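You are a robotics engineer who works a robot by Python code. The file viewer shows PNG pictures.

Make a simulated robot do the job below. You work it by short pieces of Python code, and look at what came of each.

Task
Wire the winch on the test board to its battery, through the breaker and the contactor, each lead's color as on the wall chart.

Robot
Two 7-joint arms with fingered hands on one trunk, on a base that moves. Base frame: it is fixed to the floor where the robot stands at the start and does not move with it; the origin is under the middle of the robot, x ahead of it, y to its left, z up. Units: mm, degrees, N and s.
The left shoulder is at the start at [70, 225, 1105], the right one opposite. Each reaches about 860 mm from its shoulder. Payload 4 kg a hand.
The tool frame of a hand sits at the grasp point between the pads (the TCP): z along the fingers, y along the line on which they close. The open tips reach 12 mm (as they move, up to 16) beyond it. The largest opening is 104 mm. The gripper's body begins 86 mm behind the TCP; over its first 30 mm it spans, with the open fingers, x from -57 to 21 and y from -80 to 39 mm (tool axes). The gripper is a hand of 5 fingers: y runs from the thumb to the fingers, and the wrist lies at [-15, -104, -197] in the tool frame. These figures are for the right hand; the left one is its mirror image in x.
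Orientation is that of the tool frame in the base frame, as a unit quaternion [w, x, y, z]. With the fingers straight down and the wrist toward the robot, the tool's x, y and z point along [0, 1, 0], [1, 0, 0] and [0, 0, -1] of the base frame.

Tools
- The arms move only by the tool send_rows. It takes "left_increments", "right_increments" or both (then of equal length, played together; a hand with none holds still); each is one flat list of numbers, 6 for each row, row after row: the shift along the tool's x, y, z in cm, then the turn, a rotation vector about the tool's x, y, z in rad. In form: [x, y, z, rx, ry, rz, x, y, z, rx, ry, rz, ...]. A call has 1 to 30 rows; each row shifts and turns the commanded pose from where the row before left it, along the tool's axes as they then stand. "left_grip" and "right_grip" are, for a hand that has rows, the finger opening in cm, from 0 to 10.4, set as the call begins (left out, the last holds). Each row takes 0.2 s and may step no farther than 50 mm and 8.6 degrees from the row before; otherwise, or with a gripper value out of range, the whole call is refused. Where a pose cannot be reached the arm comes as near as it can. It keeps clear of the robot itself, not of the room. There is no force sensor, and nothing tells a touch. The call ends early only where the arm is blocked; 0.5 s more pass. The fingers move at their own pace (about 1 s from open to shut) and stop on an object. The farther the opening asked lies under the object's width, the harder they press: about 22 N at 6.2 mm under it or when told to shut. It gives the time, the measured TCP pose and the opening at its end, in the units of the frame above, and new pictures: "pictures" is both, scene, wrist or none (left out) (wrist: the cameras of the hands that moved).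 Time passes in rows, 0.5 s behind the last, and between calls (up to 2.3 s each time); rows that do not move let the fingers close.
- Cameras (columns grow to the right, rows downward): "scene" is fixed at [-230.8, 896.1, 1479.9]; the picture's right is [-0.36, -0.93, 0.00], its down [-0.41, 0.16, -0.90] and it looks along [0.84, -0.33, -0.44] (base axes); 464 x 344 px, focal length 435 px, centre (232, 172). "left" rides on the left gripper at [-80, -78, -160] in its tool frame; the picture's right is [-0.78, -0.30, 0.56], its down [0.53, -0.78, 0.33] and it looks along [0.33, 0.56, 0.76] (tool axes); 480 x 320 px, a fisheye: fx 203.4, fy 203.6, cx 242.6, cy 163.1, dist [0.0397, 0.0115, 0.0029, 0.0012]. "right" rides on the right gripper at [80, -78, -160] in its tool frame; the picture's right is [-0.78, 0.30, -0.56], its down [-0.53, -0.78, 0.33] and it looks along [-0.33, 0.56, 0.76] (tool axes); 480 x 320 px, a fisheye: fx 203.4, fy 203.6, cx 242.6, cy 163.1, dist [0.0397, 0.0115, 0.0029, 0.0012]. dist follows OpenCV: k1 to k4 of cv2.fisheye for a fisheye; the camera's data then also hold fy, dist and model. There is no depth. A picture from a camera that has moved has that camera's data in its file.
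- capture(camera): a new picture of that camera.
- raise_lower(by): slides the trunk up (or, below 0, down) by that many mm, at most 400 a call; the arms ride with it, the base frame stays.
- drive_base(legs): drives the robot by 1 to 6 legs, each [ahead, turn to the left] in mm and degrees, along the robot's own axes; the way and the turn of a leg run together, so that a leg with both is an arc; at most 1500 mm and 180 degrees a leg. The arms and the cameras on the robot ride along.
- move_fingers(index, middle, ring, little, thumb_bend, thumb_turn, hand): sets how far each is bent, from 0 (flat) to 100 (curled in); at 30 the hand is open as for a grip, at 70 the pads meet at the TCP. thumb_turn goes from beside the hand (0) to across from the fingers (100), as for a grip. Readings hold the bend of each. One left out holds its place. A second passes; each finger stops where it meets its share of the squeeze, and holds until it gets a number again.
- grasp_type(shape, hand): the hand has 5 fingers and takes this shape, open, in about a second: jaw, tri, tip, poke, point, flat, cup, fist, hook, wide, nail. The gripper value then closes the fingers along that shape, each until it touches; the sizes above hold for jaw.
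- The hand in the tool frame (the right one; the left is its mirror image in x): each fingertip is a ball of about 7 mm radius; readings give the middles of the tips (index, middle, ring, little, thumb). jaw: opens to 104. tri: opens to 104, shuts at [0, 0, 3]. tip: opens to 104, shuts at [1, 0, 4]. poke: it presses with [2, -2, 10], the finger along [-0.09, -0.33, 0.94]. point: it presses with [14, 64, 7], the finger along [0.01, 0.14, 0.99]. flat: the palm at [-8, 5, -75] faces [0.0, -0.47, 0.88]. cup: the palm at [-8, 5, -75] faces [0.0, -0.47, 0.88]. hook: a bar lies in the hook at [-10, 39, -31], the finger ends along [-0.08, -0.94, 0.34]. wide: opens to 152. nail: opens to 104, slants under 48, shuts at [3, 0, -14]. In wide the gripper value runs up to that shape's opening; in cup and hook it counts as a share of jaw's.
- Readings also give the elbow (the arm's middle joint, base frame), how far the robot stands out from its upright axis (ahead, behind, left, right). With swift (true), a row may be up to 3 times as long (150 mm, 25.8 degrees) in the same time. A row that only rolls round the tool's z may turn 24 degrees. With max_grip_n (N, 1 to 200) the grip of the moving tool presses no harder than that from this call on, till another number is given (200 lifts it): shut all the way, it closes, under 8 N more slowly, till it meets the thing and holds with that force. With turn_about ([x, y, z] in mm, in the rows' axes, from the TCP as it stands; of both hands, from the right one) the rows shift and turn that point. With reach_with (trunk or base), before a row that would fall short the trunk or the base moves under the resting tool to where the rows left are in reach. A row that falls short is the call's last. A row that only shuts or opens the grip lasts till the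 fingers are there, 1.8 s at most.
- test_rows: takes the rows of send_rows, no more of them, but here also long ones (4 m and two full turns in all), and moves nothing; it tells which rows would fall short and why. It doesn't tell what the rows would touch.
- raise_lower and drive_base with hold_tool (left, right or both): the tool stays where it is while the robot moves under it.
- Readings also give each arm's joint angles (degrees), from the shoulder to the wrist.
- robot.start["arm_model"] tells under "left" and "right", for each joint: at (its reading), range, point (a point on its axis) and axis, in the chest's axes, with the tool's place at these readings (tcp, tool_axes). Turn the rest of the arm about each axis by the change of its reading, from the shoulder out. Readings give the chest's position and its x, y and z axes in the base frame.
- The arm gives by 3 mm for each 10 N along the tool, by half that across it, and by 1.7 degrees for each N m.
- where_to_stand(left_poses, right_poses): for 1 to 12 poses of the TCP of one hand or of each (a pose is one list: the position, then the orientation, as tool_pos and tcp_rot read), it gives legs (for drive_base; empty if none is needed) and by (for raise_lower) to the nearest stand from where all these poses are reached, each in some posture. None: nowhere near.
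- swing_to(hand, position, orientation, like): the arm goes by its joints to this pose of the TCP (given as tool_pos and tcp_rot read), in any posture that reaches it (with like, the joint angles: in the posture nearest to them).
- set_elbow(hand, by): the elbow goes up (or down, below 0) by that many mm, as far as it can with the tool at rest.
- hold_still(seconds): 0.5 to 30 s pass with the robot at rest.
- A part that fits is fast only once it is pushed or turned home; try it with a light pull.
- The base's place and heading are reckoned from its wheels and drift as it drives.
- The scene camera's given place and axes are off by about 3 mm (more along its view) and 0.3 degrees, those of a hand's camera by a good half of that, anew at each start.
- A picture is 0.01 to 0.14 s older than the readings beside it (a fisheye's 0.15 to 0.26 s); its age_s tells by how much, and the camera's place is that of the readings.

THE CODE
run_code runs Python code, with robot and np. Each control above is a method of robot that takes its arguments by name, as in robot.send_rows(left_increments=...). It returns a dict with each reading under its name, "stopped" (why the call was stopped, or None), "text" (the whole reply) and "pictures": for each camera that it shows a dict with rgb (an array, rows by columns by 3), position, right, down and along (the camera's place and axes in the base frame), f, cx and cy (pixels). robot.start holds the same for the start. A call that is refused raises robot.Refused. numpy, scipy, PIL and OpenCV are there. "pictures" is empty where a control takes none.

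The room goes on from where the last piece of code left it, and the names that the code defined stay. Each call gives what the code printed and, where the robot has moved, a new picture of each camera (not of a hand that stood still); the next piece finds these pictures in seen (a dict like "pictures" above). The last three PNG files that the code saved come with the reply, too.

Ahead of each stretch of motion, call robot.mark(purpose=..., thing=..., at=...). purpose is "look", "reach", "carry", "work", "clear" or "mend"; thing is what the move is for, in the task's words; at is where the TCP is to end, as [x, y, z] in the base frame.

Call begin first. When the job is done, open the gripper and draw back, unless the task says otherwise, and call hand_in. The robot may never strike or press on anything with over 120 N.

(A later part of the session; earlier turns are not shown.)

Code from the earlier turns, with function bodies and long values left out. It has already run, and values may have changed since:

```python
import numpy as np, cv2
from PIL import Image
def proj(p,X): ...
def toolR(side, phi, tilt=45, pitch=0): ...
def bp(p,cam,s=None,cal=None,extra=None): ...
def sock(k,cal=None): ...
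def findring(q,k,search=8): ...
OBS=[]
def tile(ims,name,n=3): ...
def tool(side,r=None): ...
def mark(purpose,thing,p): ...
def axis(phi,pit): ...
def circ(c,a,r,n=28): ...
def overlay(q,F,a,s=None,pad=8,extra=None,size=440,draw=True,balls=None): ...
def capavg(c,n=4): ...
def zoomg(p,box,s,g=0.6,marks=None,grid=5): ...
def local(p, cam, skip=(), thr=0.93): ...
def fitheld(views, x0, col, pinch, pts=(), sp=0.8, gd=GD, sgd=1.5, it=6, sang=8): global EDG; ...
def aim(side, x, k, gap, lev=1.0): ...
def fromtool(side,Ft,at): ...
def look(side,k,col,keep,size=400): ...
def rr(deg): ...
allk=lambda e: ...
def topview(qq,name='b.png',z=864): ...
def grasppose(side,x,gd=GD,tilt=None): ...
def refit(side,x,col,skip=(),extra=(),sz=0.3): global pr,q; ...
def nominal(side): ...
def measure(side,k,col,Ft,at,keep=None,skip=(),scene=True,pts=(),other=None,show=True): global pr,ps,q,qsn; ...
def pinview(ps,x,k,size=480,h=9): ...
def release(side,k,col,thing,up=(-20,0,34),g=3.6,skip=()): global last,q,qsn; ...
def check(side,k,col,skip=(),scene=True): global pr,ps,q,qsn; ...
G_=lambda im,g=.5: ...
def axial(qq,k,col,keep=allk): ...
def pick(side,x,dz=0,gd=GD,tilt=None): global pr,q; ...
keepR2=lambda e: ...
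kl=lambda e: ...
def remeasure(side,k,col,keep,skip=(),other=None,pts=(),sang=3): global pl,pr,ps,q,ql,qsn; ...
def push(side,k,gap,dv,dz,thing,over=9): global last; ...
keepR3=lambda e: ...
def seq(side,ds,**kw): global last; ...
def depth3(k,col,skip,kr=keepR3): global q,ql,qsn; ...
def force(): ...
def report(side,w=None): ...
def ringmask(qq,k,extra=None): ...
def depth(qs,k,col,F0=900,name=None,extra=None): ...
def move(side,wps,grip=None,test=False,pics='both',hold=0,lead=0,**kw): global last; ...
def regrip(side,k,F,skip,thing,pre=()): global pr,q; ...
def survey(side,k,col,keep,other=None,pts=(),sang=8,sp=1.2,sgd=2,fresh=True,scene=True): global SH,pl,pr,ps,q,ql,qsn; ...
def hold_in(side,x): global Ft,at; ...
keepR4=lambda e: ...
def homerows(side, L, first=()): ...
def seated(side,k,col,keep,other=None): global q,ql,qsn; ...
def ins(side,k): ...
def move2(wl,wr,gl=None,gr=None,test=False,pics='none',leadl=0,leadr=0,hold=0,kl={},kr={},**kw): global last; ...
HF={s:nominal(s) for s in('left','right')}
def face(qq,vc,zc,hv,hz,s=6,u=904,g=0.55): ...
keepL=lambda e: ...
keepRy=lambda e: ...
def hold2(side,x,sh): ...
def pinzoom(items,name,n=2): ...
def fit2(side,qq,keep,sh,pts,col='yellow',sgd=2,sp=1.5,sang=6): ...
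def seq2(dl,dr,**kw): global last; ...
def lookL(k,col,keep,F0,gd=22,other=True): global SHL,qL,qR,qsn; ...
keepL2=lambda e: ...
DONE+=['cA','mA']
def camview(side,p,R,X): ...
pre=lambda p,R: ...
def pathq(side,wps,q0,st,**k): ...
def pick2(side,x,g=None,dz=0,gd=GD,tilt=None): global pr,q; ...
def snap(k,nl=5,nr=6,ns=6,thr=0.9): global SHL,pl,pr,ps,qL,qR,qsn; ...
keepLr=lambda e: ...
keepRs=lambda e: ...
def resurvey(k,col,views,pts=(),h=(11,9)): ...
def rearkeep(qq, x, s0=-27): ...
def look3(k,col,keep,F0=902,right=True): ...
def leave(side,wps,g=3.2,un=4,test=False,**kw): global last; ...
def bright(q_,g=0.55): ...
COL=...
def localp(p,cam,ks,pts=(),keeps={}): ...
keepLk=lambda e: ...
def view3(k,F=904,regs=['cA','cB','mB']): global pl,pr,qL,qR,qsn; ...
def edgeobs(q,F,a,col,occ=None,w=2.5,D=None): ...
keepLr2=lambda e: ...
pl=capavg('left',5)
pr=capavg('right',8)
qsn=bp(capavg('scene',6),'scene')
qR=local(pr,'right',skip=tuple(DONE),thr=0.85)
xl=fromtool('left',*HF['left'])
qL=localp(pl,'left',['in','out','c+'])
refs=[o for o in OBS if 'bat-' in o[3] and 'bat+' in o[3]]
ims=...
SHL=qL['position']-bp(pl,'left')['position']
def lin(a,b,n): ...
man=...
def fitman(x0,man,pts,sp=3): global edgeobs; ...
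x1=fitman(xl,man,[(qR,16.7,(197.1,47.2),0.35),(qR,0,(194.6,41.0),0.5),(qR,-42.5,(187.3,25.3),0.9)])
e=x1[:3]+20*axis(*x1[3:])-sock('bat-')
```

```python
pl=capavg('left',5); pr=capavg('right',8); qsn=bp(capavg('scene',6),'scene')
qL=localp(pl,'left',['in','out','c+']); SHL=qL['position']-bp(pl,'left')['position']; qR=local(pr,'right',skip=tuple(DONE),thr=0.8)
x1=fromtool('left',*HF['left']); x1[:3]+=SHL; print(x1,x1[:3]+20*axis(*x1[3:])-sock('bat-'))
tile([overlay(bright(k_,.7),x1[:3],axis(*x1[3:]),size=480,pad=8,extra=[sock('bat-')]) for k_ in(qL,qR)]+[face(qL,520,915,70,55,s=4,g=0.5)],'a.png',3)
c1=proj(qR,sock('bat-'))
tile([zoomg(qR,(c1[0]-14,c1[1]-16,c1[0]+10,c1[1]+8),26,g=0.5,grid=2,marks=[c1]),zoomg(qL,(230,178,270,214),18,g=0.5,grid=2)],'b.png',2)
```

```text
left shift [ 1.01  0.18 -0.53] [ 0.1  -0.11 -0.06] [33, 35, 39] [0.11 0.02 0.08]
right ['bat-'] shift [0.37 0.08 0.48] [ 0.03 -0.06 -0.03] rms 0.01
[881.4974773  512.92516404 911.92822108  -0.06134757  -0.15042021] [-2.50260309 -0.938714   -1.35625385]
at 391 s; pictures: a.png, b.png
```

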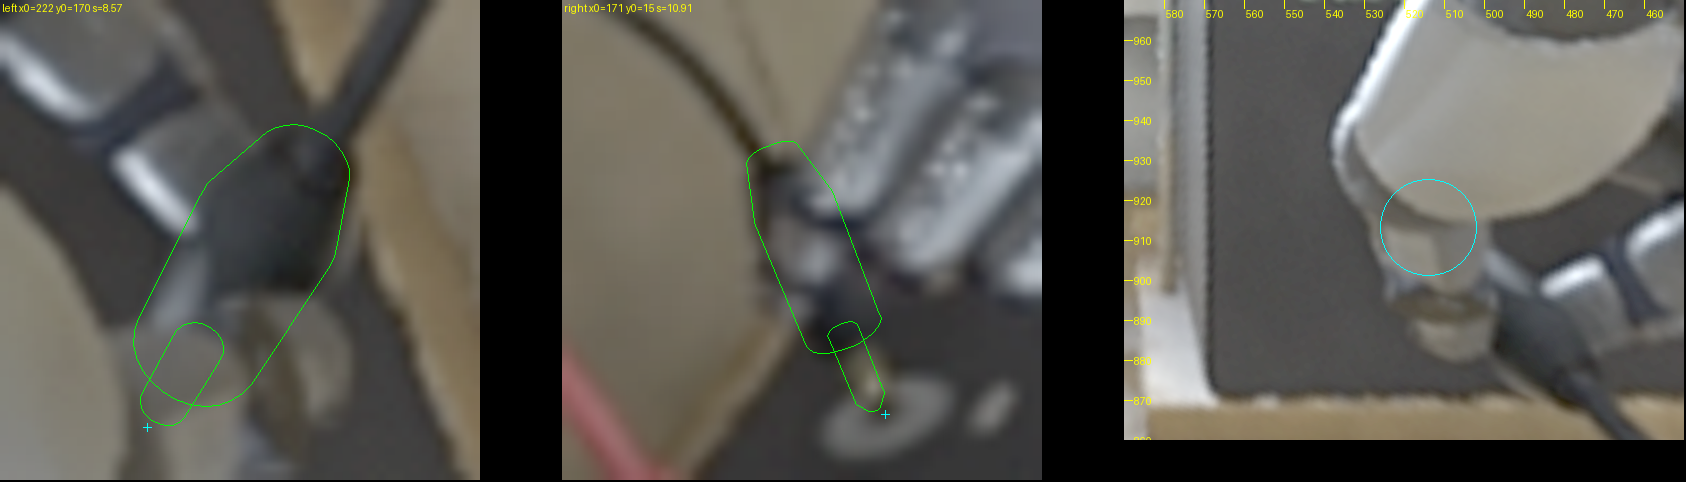

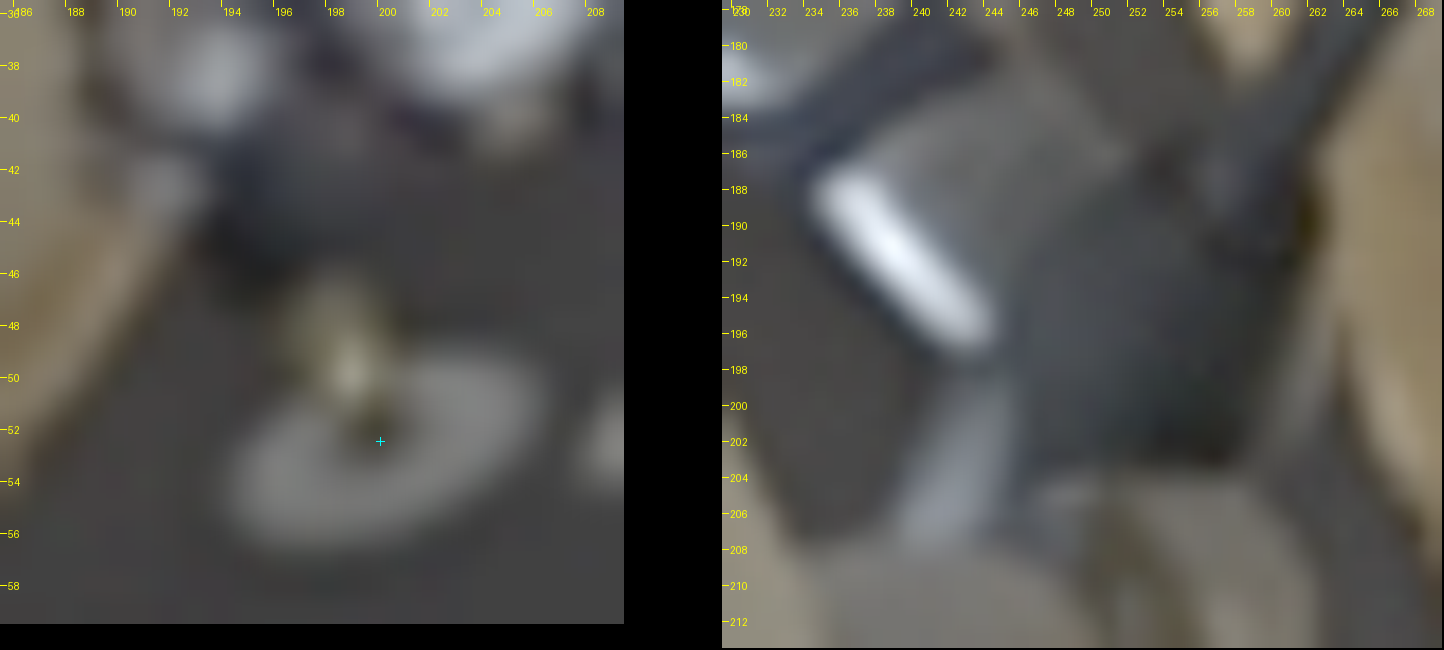

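```python
qL['position']=qL['position']+[0,-.2,1.7]
x1=fitman(x1,man,[(qR,16.7,(199.15,50.0),0.35),(qR,0,(196.7,44.0),0.5)])
e=x1[:3]+20*axis(*x1[3:])-sock('bat-'); print(e)
c=np.array([0,-e[1],-e[2]])*0.8
if np.linalg.norm(c)<2.5:
    mark('work','black lead plug into battery -',tool('left')[0]+[23,0,0]+c)
    seq('left',[c*.8+[.5,0,0],c+[3,0,0],c+[6,.2,0],c+[9,.6,0],c+[12,1.2,0],c+[12,1.2,0]],pictures='none')
    view3('bat-',x1[0]+11,regs=['in','out','bat+'])
```

```text
F [880.2 513.7 913.8] yaw,pitch [-0.9 -1. ] tip [900.2 513.4 913.4] +- [0.8 0.7 0.6] gd 21.6 off [0.1 1.1 2.2] bias [-0.19] n [29] res [0.35, 0.21, 0.33]
[-3.8307164  -0.46941394  0.21594995]
left t 392.1 stop None p [867.1 514.5 919.4] open 8.3 q [ 14.  50.  -9.  38. -64.  61.  27.] elbow [ 500.  506. 1222.] chest z 1420.2
 tips tool [-0.7 11.5  4.2] [ -1.  -12.    3.3] board [869.1 503.  915.7] [868.5 526.5 916.2]
 push (u,v) from trunk lean ~N [5. 1.]
right shift [ 0.2   0.61 -2.  ] [-0.01  0.08  0.05] [43, 44, 40] [ 0.05  0.15 -0.09]
at 392 s; pictures: scene, left, a.png
```

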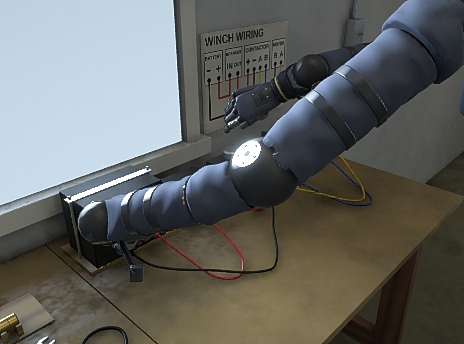

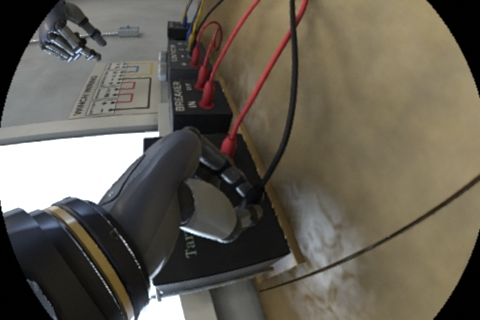

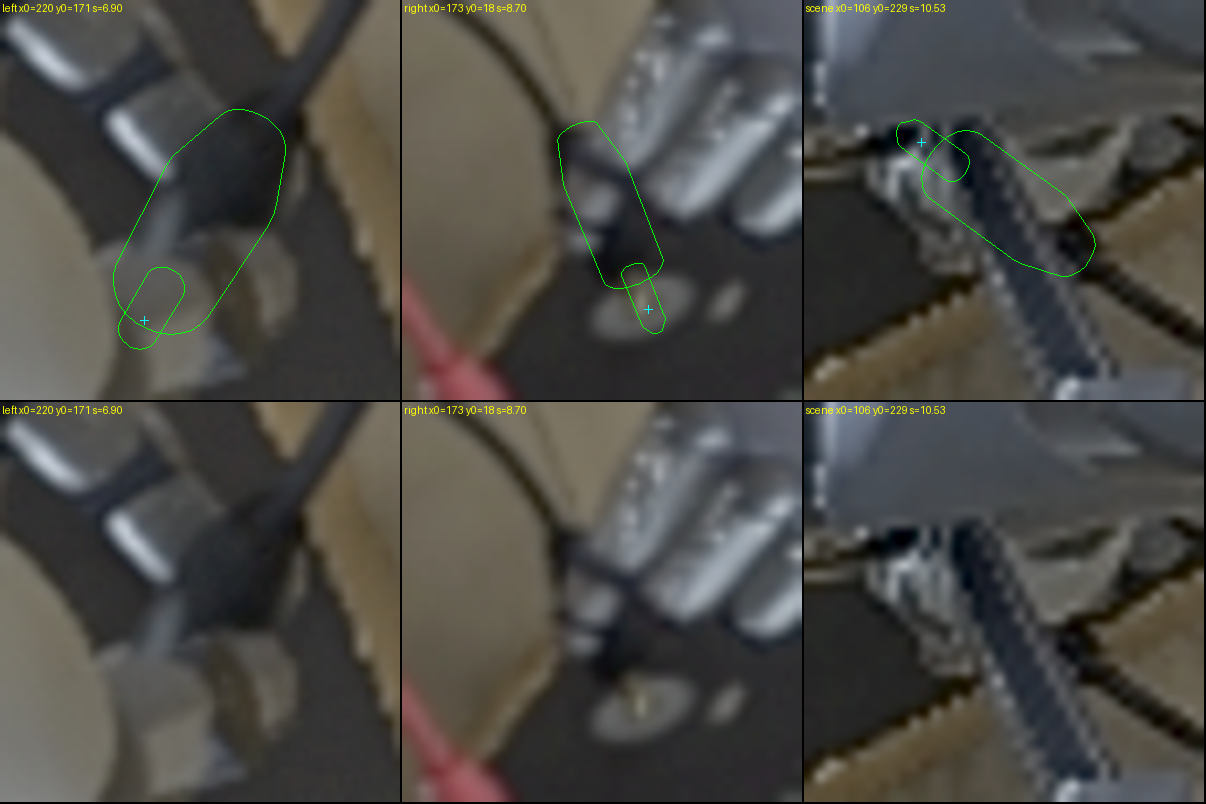

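```python
seq('left',homerows('left',22)+[0,-.3,.3],pictures='none')
view3('bat-',904,regs=['in','out','bat+'])
```

```text
left t 394.7 stop None p [879.4 518.3 918.8] open 9.4 q [ 26.  48. -13.  24. -66.  66.  22.] elbow [ 536.  484. 1228.] chest z 1420.0
 tips tool [-1.4 12.5  4.9] [ -2.2 -11.3   2.4] board [881.2 505.7 914.2] [879.3 529.6 915.5]
 push (u,v) from trunk lean ~N [31.  7.]
right shift [ 0.48  1.18 -0.83] [-0.03  0.03  0.04] [42, 43, 39] [ 0.07  0.16 -0.08]
at 395 s; pictures: scene, left, a.png
```

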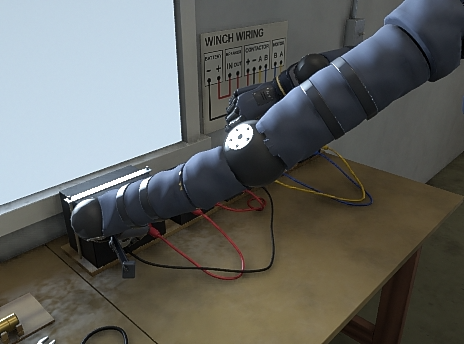

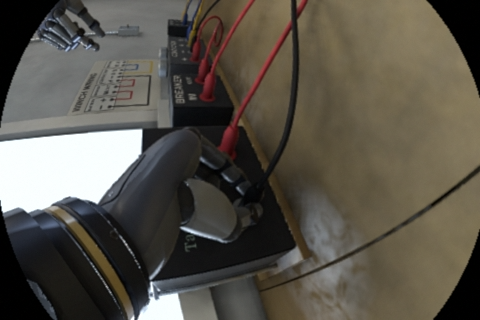

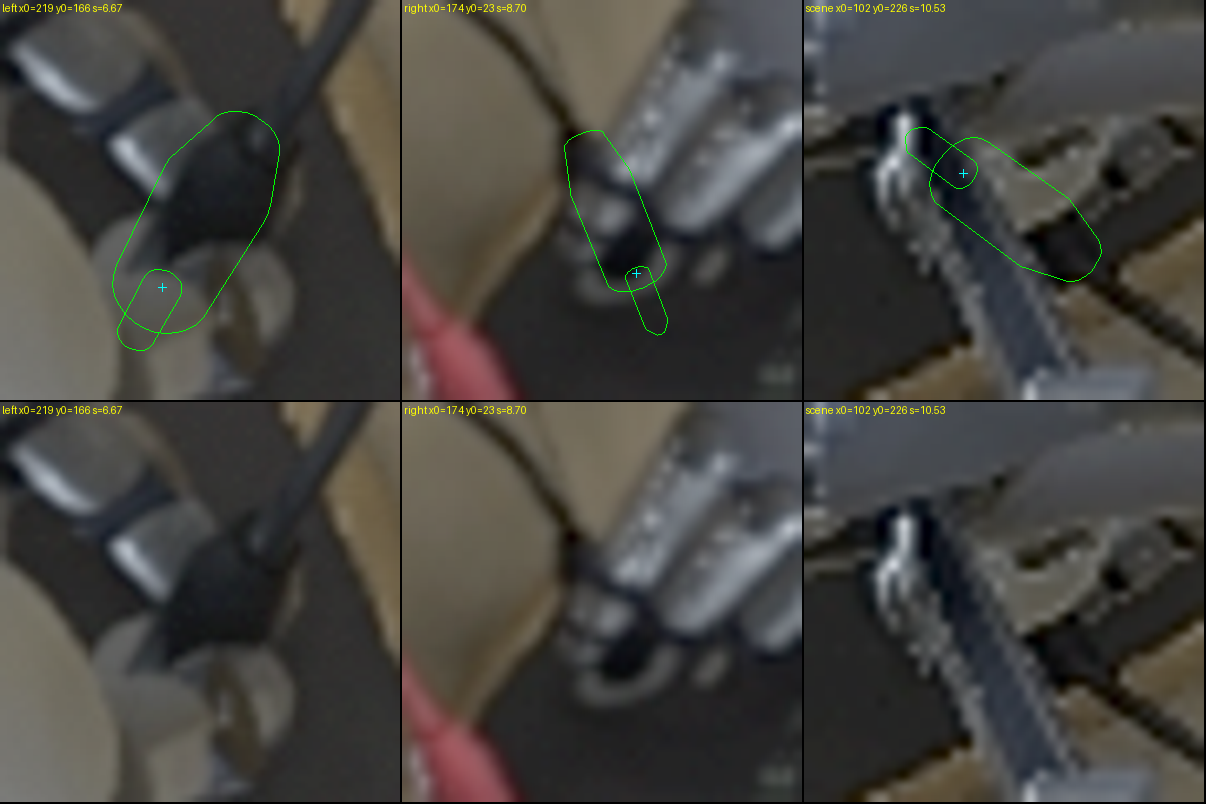

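```python
seq('left',[[-.5,-2,0],[-.5,-4,-1],[0,-5.5,0],[.5,-4.5,1.8],[.5,-3,1],[.5,-4,0],[.5,-4,0]],pictures='none')
view3('bat-',904,regs=['in','out','bat+'])
```

```text
left t 396.3 stop None p [880.  515.6 919. ] open 9.9 q [ 24.  48. -13.  27. -66.  64.  24.] elbow [ 533.  487. 1222.] chest z 1420.5
 tips tool [-0.9 12.   3.8] [ -2.3 -12.    1.9] board [881.6 503.7 915.4] [879.6 527.7 916.1]
 push (u,v) from trunk lean ~N [33.  4.]
right shift [ 1.11  1.6  -1.29] [-0.03  0.04  0.06] [42, 43, 38] [ 0.06  0.15 -0.08]
at 396 s; pictures: scene, a.png
```

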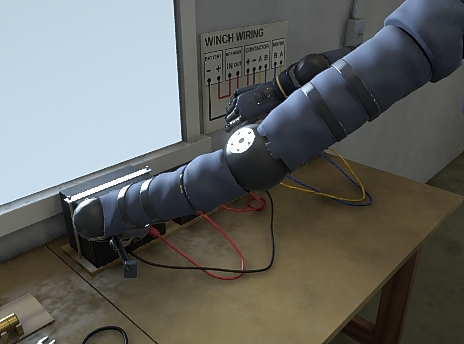

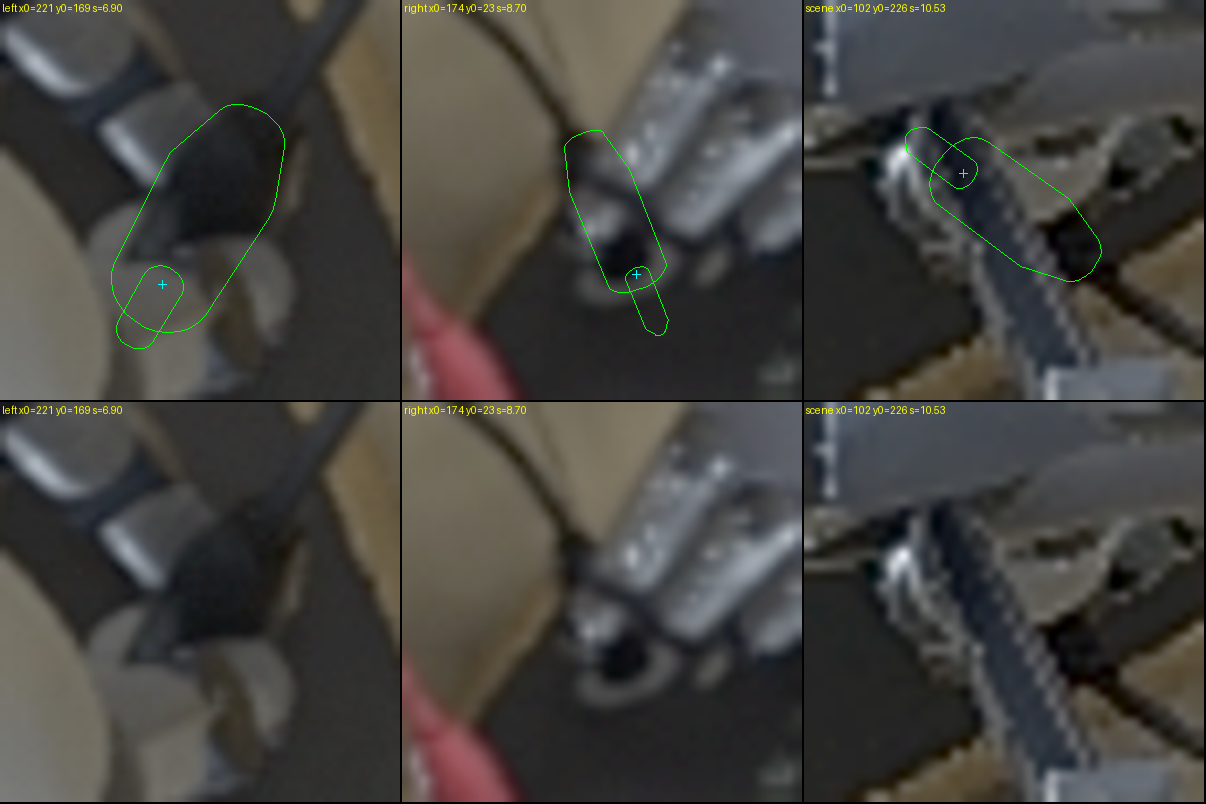

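```python
pr=capavg('right',12); qR=bp(pr,'right'); qsn=bp(capavg('scene',10),'scene'); s=sock('bat-')
# shift the right picture onto the ring by its outer rim
c1=proj(qR,s); print(c1,findring(qR,'bat-'))
rim=proj(qR,circ(s,np.array([1.,0,0]),14))
tails=[s-[42.5+d,0,0] for d in(0,4,8)]
c2=proj(qsn,tails[0])
tile([zoomg(qR,(c1[0]-18,c1[1]-26,c1[0]+12,c1[1]+8),20,g=0.45,grid=2,marks=np.vstack([rim[::2],proj(qR,tails),[c1]])),zoomg(qR,(c1[0]-18,c1[1]-26,c1[0]+12,c1[1]+8),20,g=0.45,grid=2),zoomg(qsn,(c2[0]-12,c2[1]-12,c2[0]+12,c2[1]+12),26,g=0.5,grid=2,marks=proj(qsn,tails))],'a.png',3)
tile([overlay(bright(qsn,.7),s-[d,0,0],axis(0,0),size=450,pad=6) for d in(0,4)],'b.png',2)
```

```text
[200.20158241  53.9412716 ] (array([199.94634425,  54.30436694]), 0.499705046415329, array([ 0.        , -1.44019483, -0.05023792]))
at 396 s; pictures: a.png, b.png
```

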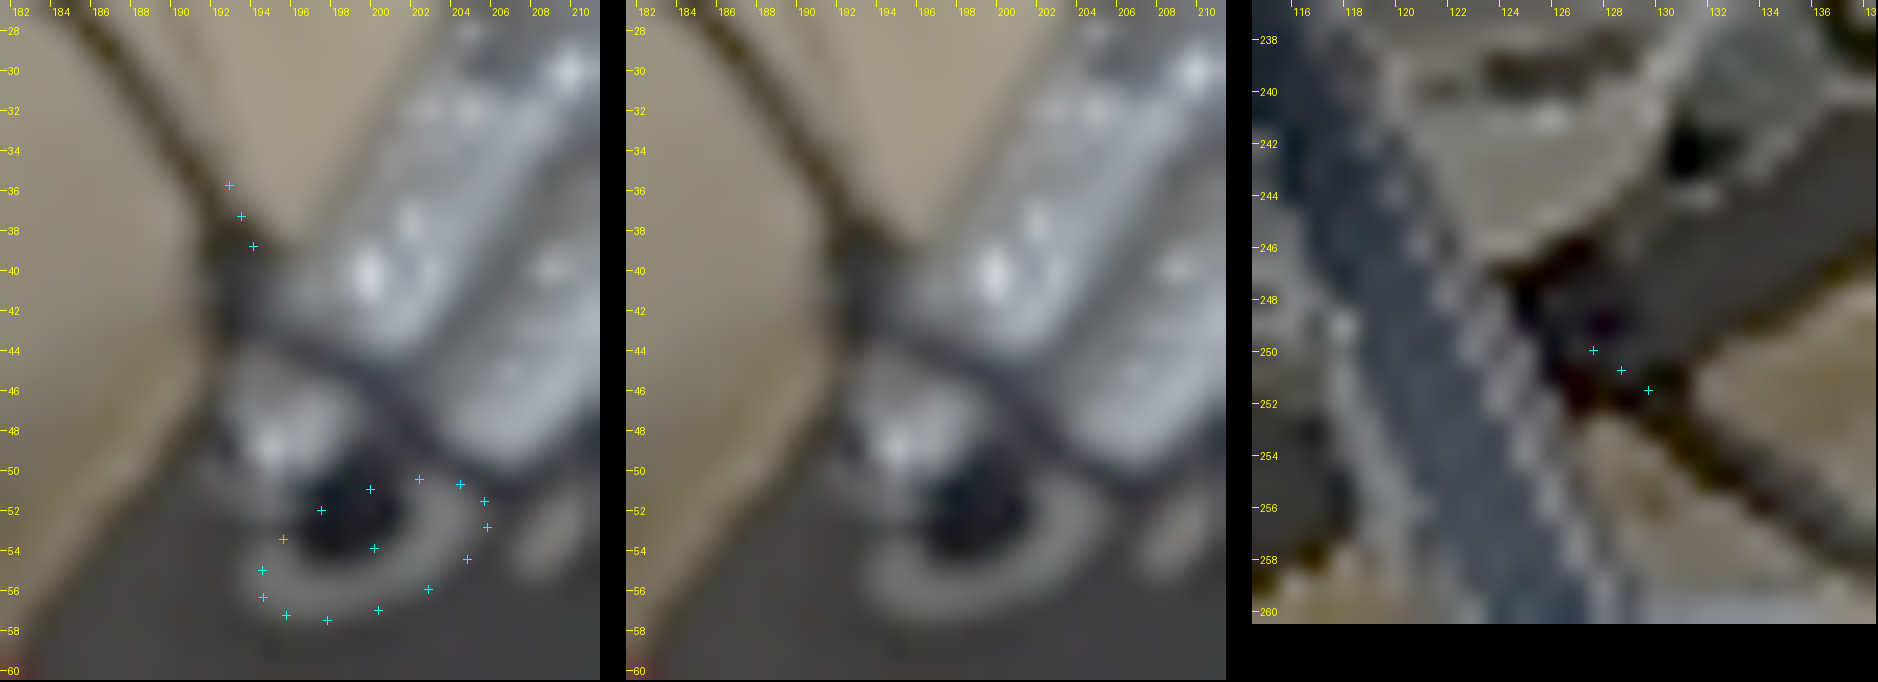

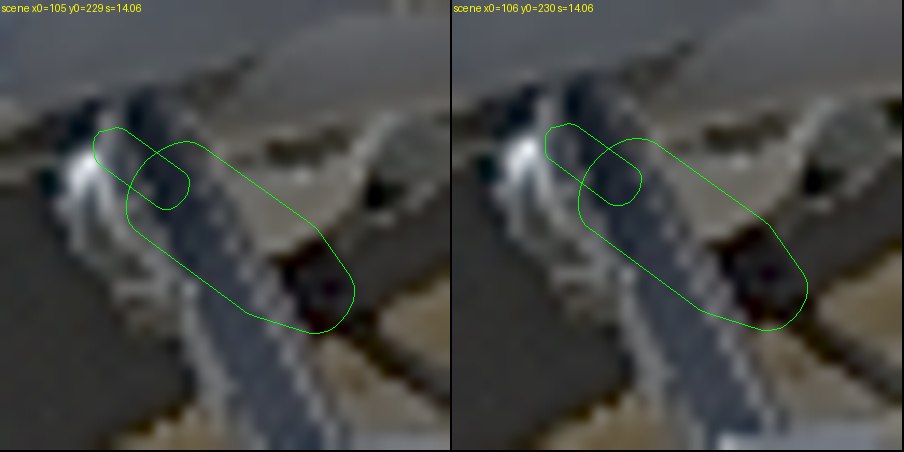

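```python
seq('left',[[-5,0,.3],[-11,0,.7],[-17.5,0,1],[-17.5,0,1],[-17.5,0,1]],pictures='none')
view3('bat-',904,regs=['in','out','bat+'])
```

```text
left t 397.4 stop None p [877.1 514.8 918.3] open 8.7 q [ 17.  50. -10.  35. -64.  61.  26.] elbow [ 509.  500. 1221.] chest z 1420.6
 tips tool [-0.9 12.   3.8] [ -0.1 -12.8   3.2] board [878.9 502.8 914.8] [879.1 527.6 915.8]
 push (u,v) from trunk lean ~N [-6. -1.]
right shift [ 0.48 -0.52 -2.52] [0.03 0.07 0.08] [44, 45, 40] [ 0.06  0.16 -0.08]
at 397 s; pictures: scene, right, a.png
```

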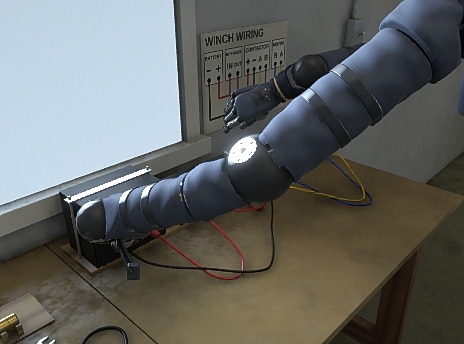

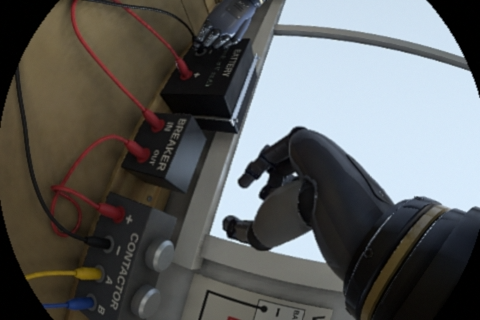

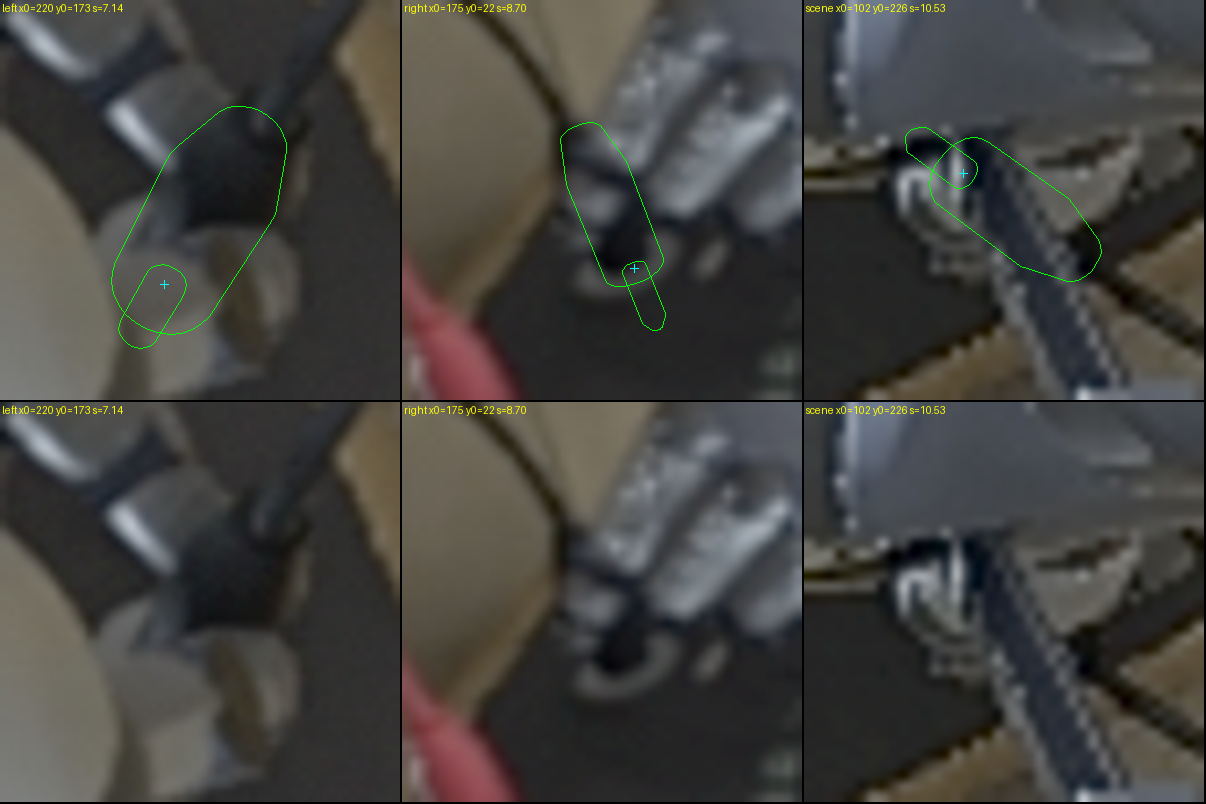

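```python
DONE.append('bat-')
tgt=(np.array([812,490,1045.]),toolR('left',3,33))
mark('clear','black lead plug in battery -',tgt[0])
leave('left',[tgt],g=3.4,vmax=32)
last=robot.hold_still(seconds=0.5)
pl=capavg('left',6); pr=capavg('right',8); qsn=bp(capavg('scene',10),'scene')
qL=localp(pl,'left',['bat+','in','out','c+']); qR=localp(pr,'right',['in','out','c+','cA'])
order=['bat-','bat+','in','out','c+','c-','cA','cB','mB','mA']
tile([overlay(bright(qsn,.75),sock(k_),axis(0,0),size=300,pad=5,draw=d) for d in(True,False) for k_ in order],'a.png',5)
tile([overlay(bright(kk,.65),sock(k_),axis(0,0),size=380,pad=7,draw=d) for d in(True,False) for kk,k_ in((qL,'bat-'),(qR,'bat-'),(qL,'bat+'),(qR,'bat+'))],'b.png',4)
```

```text
12 every row is in reach
left t 400.1 stop None p [ 808.6  489.  1045.4] open 34.8 q [-30.  72.  13.  84. -56.  45.  60.] elbow [ 414.  597. 1327.] chest z 1421.1
 err [-3.45 -1.    0.4 ] [ 0.35  0.39 -0.01]
 tips tool [ 0.2 23.9  4.1] [ -0.6 -25.    2.9] board [ 812.2  465.3 1041.9] [ 808.3  514.  1042.8]
 push (u,v) from trunk lean ~N [-1. -1.]
left shift [ 0.86  0.87 -0.68] [ 0.07 -0.03 -0.03] [41, 39, 37, 32] [0.06 0.03 0.05 0.1 ]
right shift [ 1.65 -0.73 -1.25] [-0.1  -0.04  0.01] [45, 45, 46, 77] [0.   0.07 0.07 0.02]
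at 401 s; pictures: scene, left, a.png, b.png
```

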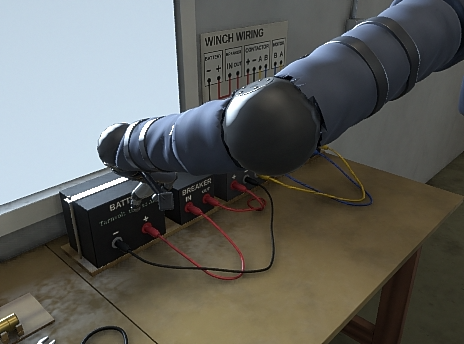

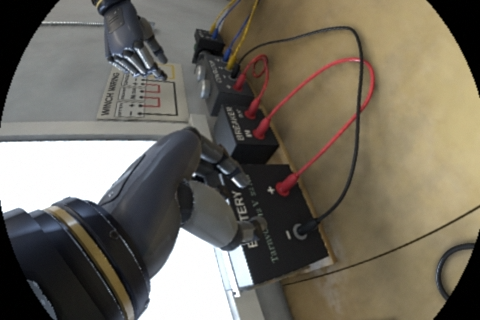

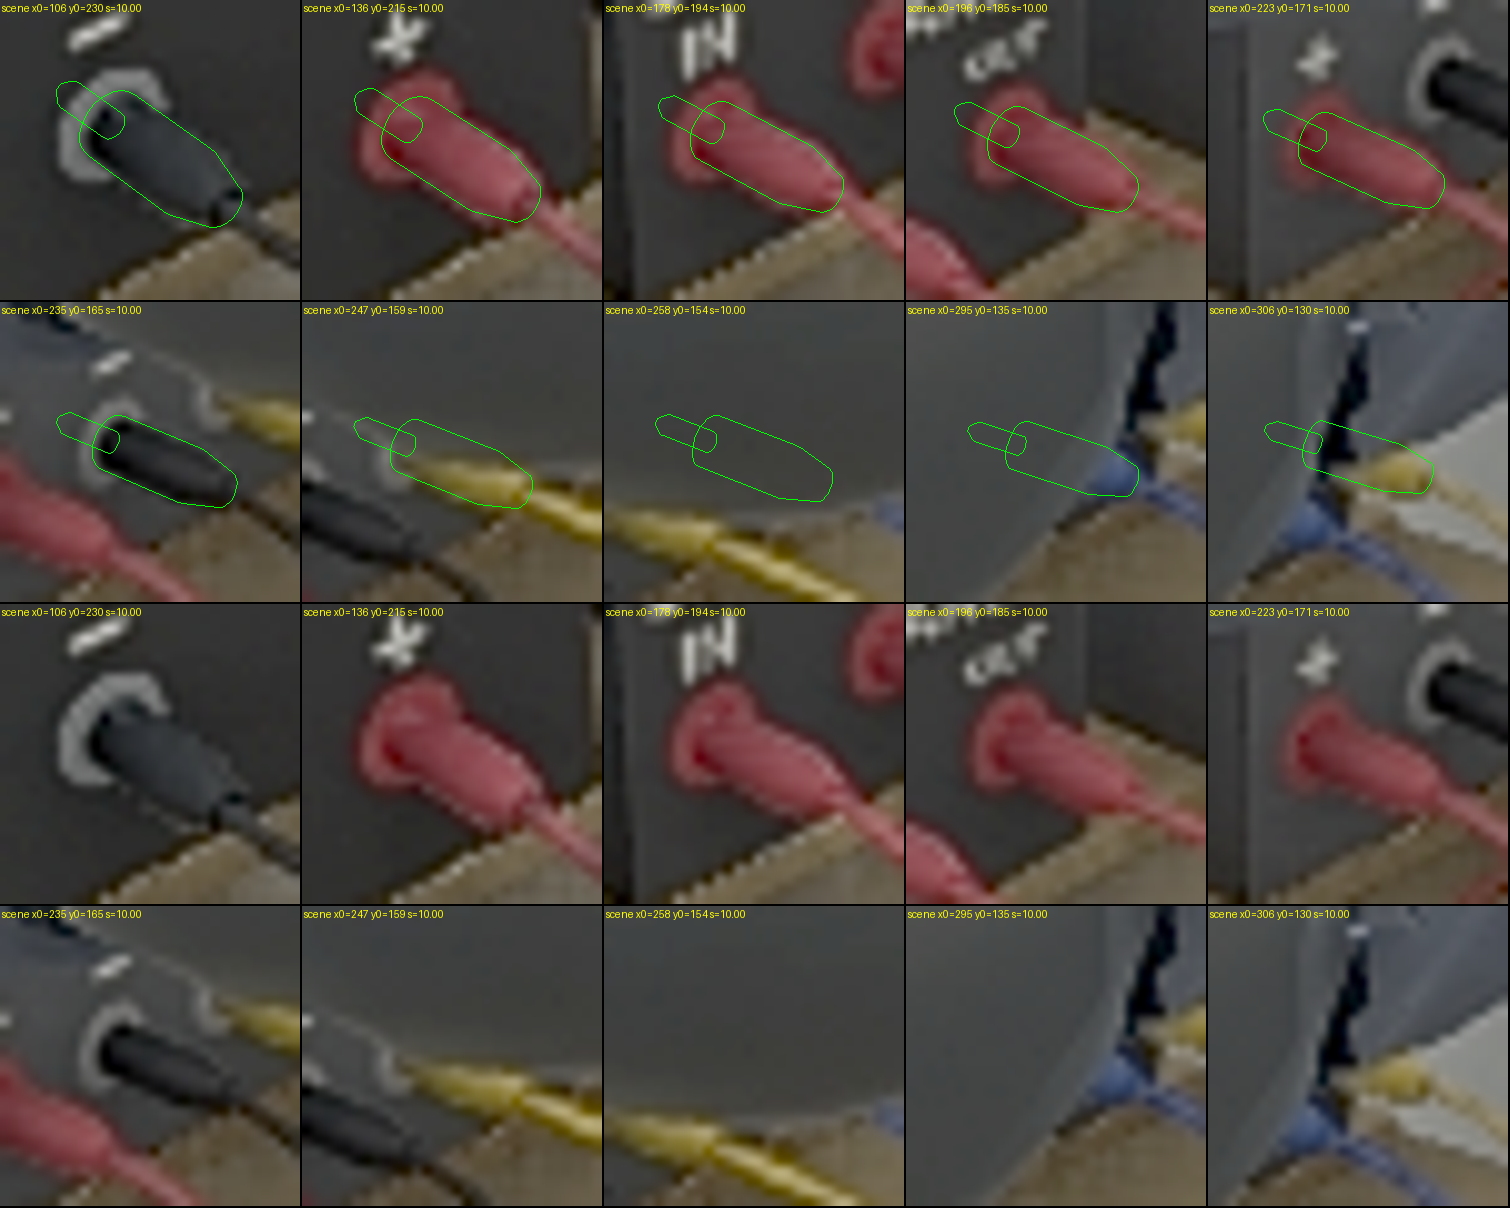

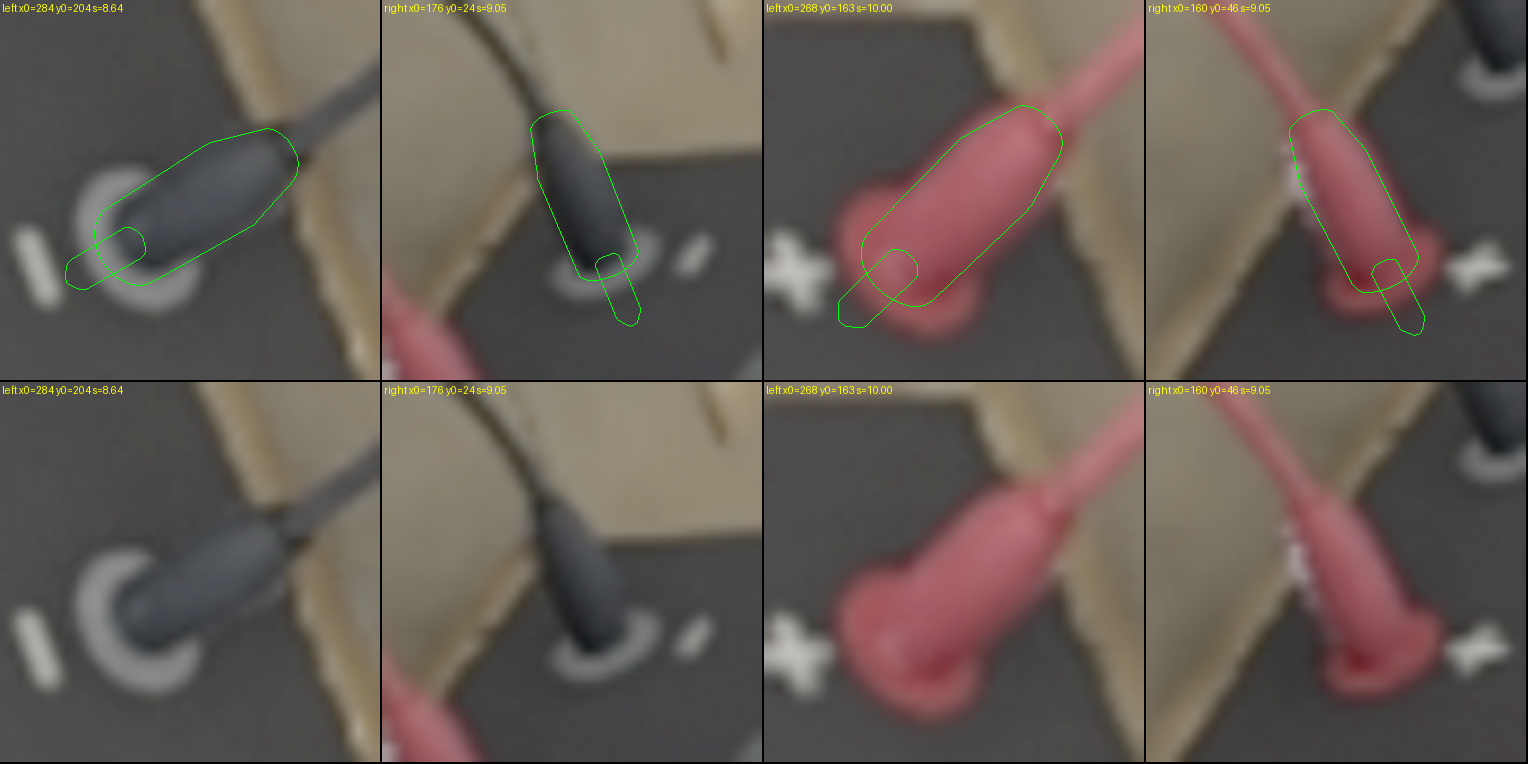

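```python
def gap(qq,k):
    # radial profiles on the face plane: outer rim of the ring and the body's front rim, on the side away from the camera
    s=sock(k); d=s-qq['position']; t=np.array([d[1],d[2]])/d[0]; a0=np.arctan2(t[1],t[0]); rr=np.arange(3,20,.1); I=(qq['rgb'].astype(np.float32)/255)**2.2
    out=[]
    for da in np.radians(np.arange(-80,81,10)):
        a=a0+da; P=s+np.c_[0*rr,rr*np.cos(a),rr*np.sin(a)]; uv=proj(qq,P).astype(np.float32)
        c=cv2.remap(I,uv[None,:,0],uv[None,:,1],cv2.INTER_CUBIC)[0]
        g=c[:,2] if COL[k]=='yellow' else (c[:,0] if COL[k]=='blue' else c.mean(1))
        j=40+np.argmax(g[40:120]); pk=g[j]; lo=g[:j].min(); ho=g[-15:].mean()
        i0=j
        while i0>0 and g[i0]>(pk+lo)/2: i0-=1
        i1=j
        while i1<len(g)-1 and g[i1]>(pk+ho)/2: i1+=1
        out.append((da,rr[i0],rr[i1]))
    o=np.array(out); A=np.c_[np.ones(len(o)),np.cos(o[:,0]),np.sin(o[:,0])]
    ci=np.linalg.lstsq(A,o[:,1],rcond=None)[0]; co=np.linalg.lstsq(A,o[:,2],rcond=None)[0]
    band=o[:,2]-o[:,1]; m=np.abs(o[:,0])<.6
    print(qq['cam'],k,'slope',round(float(np.linalg.norm(t)),2),'band far',band[m].mean().round(1),'sides',band[np.abs(o[:,0])>1.1].mean().round(1),'rim r',o[m,1].mean().round(1),o[m,2].mean().round(1),'short by ~',round(float((co[1]-ci[1])/np.linalg.norm(t)),1))
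for kk,k_ in((qL,'bat-'),(qsn,'bat-'),(qsn,'c-'),(qR,'bat-'),(qR,'c-'),(qR,'cA'),(qR,'cB')): gap(kk,k_)
tile([face(kk,sock(k_)[1],913,24,24,s=8,g=0.6) for kk,k_ in((qL,'bat-'),(qsn,'bat-'),(qR,'c-'),(qsn,'c-'),(qR,'cA'),(qR,'cB'))],'a.png',3)
```

```text
left bat- slope 0.9 band far 3.4 sides 4.9 rim r 10.0 13.5 short by ~ -2.1
scene bat- slope 0.93 band far 6.1 sides 4.2 rim r 7.4 13.5 short by ~ 3.2
scene c- slope 1.35 band far 3.1 sides 4.3 rim r 7.8 10.8 short by ~ -0.9
right bat- slope 1.79 band far 6.7 sides 5.4 rim r 8.9 15.6 short by ~ 1.4
right c- slope 1.05 band far 4.1 sides 4.2 rim r 9.9 14.0 short by ~ 0.1
right cA slope 1.12 band far 4.8 sides 3.9 rim r 8.2 13.0 short by ~ 1.6
right cB slope 1.22 band far 4.2 sides 4.0 rim r 9.0 13.2 short by ~ 0.2
at 401 s; pictures: a.png
```

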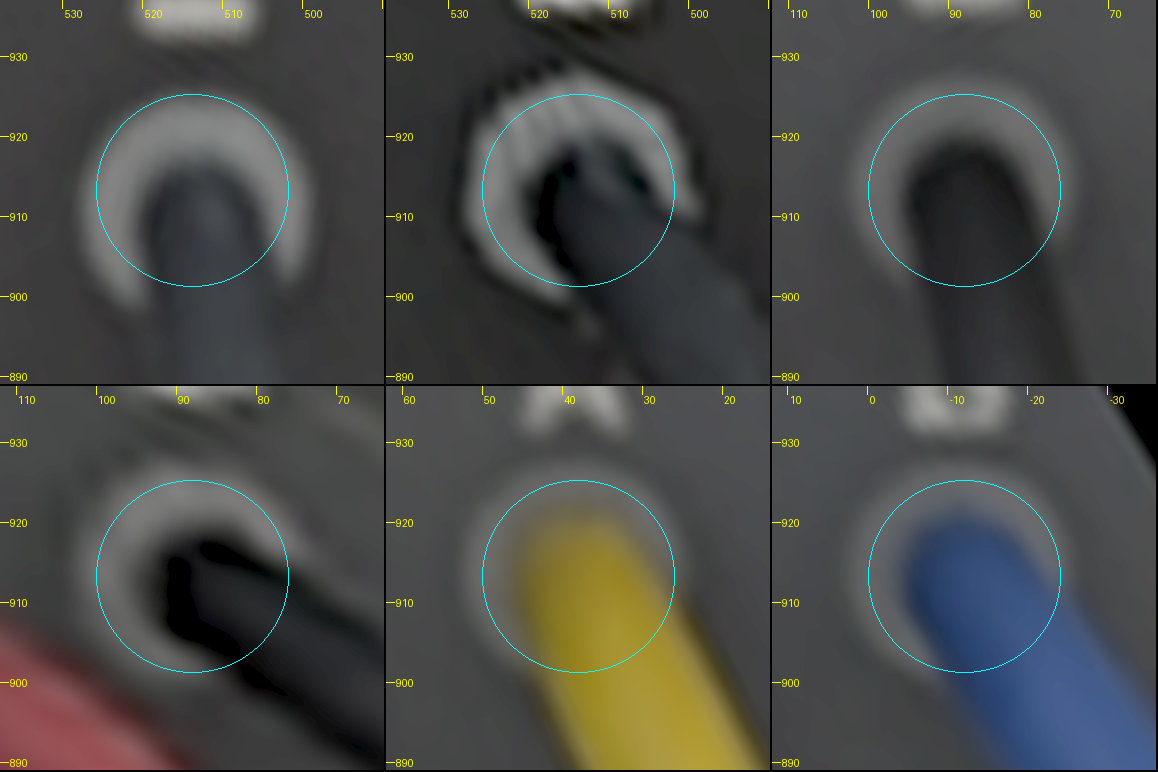

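```python
def gap(qq,k,gam=1.0):
    s=sock(k); d=s-qq['position']; t=np.array([d[1],d[2]])/d[0]; a0=np.arctan2(-t[1],-t[0]); rr=np.arange(0,20,.1); I=(qq['rgb'].astype(np.float32)/255)**gam
    out=[]
    for da in np.radians(np.arange(-100,101,10)):
        a=a0+da; P=s+np.c_[0*rr,rr*np.cos(a),rr*np.sin(a)]; uv=proj(qq,P).astype(np.float32)
        c=cv2.remap(I,uv[None,:,0],uv[None,:,1],cv2.INTER_CUBIC)[0]
        g=c[:,2] if COL[k]=='yellow' else (c[:,0] if COL[k]=='blue' else c.mean(1))
        j=70+np.argmax(g[70:140]); pk=g[j]; lo=g[10:j].min(); ho=g[-25:].mean()
        i0=j
        while i0>0 and g[i0]>(pk+lo)/2: i0-=1
        i1=j
        while i1<len(g)-1 and g[i1]>(pk+ho)/2: i1+=1
        out.append((da,rr[i0],rr[i1]))
    o=np.array(out); band=o[:,2]-o[:,1]; m=np.abs(o[:,0])<.4; sd=(np.abs(o[:,0])>1.3)&(np.abs(o[:,0])<1.6)
    print(qq['cam'],k,'slope',round(float(np.linalg.norm(t)),2),'band far',band[m].mean().round(1),'sides',band[sd].mean().round(1),'short by ~',round(float((band[m].mean()-band[sd].mean())/np.linalg.norm(t)),1),band.round(1)[::2])
for g_ in(1.0,2.2):
    for kk,k_ in((qL,'bat-'),(qsn,'bat-'),(qsn,'c-'),(qR,'bat-'),(qR,'c-'),(qR,'cA'),(qR,'cB'),(qL,'c-')): gap(kk,k_,g_)
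# tail positions
ims=[]
for kk,k_,h in((qL,'bat-',9),(qL,'bat+',9),(qsn,'bat-',6),(qsn,'bat+',6),(qR,'bat-',7),(qR,'bat+',7)):
    T=[sock(k_)-[42.5+d,0,0] for d in(0,4)]; c=proj(kk,T[0]); ims.append(zoomg(kk,(c[0]-h,c[1]-h,c[0]+h,c[1]+h),400//(2*h),g=0.5,grid=2,marks=proj(kk,T)))
tile(ims,'a.png',4)
```

```text
left bat- slope 0.9 band far 6.8 sides 6.5 short by ~ 0.3 [6.4 6.7 6.8 6.9 6.9 6.8 6.5 7.  6.7 6.4 6.1]
scene bat- slope 0.93 band far 7.3 sides 5.3 short by ~ 2.1 [5.2 5.7 5.7 6.3 7.6 7.6 7.1 7.6 5.  4.9 4.7]
scene c- slope 1.35 band far 7.9 sides 5.7 short by ~ 1.6 [5.  5.8 7.3 6.7 8.1 7.3 7.6 7.9 6.7 6.  5.1]
right bat- slope 1.79 band far 9.9 sides 7.0 short by ~ 1.6 [7.3 7.7 8.2 9.  9.7 9.8 9.3 8.5 7.6 6.5 6.4]
right c- slope 1.05 band far 6.7 sides 5.8 short by ~ 0.9 [5.2 5.8 6.1 6.5 6.7 6.5 6.9 6.5 6.2 5.8 5.3]
right cA slope 1.12 band far 6.6 sides 5.1 short by ~ 1.3 [4.7 5.3 5.6 5.9 6.7 7.5 6.  5.1 6.2 5.3 4.7]
right cB slope 1.22 band far 5.8 sides 5.4 short by ~ 0.3 [5.  5.8 6.2 6.5 6.5 6.2 3.8 3.7 5.8 5.3 4.6]
left c- slope 2.05 band far 10.0 sides 7.1 short by ~ 1.4 [ 6.   7.8  4.9 10.   9.8 10.5  9.8  9.   7.6  6.7  7.3]
left bat- slope 0.9 band far 5.6 sides 5.4 short by ~ 0.3 [5.2 5.5 5.6 5.7 5.7 5.8 5.3 5.9 5.6 5.3 5.1]
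scene bat- slope 0.93 band far 6.4 sides 4.7 short by ~ 1.8 [4.5 4.7 4.9 5.2 7.2 6.4 6.1 7.  4.5 4.8 4.2]
scene c- slope 1.35 band far 6.9 sides 4.6 short by ~ 1.8 [4.4 4.8 6.  5.4 6.7 6.5 6.5 6.9 5.9 4.6 4.3]
right bat- slope 1.79 band far 8.2 sides 5.7 short by ~ 1.4 [6.  6.4 6.7 7.5 7.8 8.6 7.4 6.8 6.2 5.2 5.1]
right c- slope 1.05 band far 5.7 sides 4.9 short by ~ 0.7 [4.4 5.1 5.2 5.3 5.6 5.8 5.6 5.6 5.1 4.8 4.6]
right cA slope 1.12 band far 4.7 sides 4.2 short by ~ 0.5 [4.  4.6 4.8 4.9 5.  5.4 4.7 3.7 4.6 4.2 3.5]
right cB slope 1.22 band far 5.1 sides 4.8 short by ~ 0.2 [4.4 5.  5.4 5.5 5.8 5.3 3.  3.  5.  4.7 4.1]
left c- slope 2.05 band far 9.3 sides 6.1 short by ~ 1.6 [4.8 6.8 5.6 9.7 9.4 9.7 8.9 8.4 6.7 5.8 6.2]
at 401 s; pictures: a.png
```

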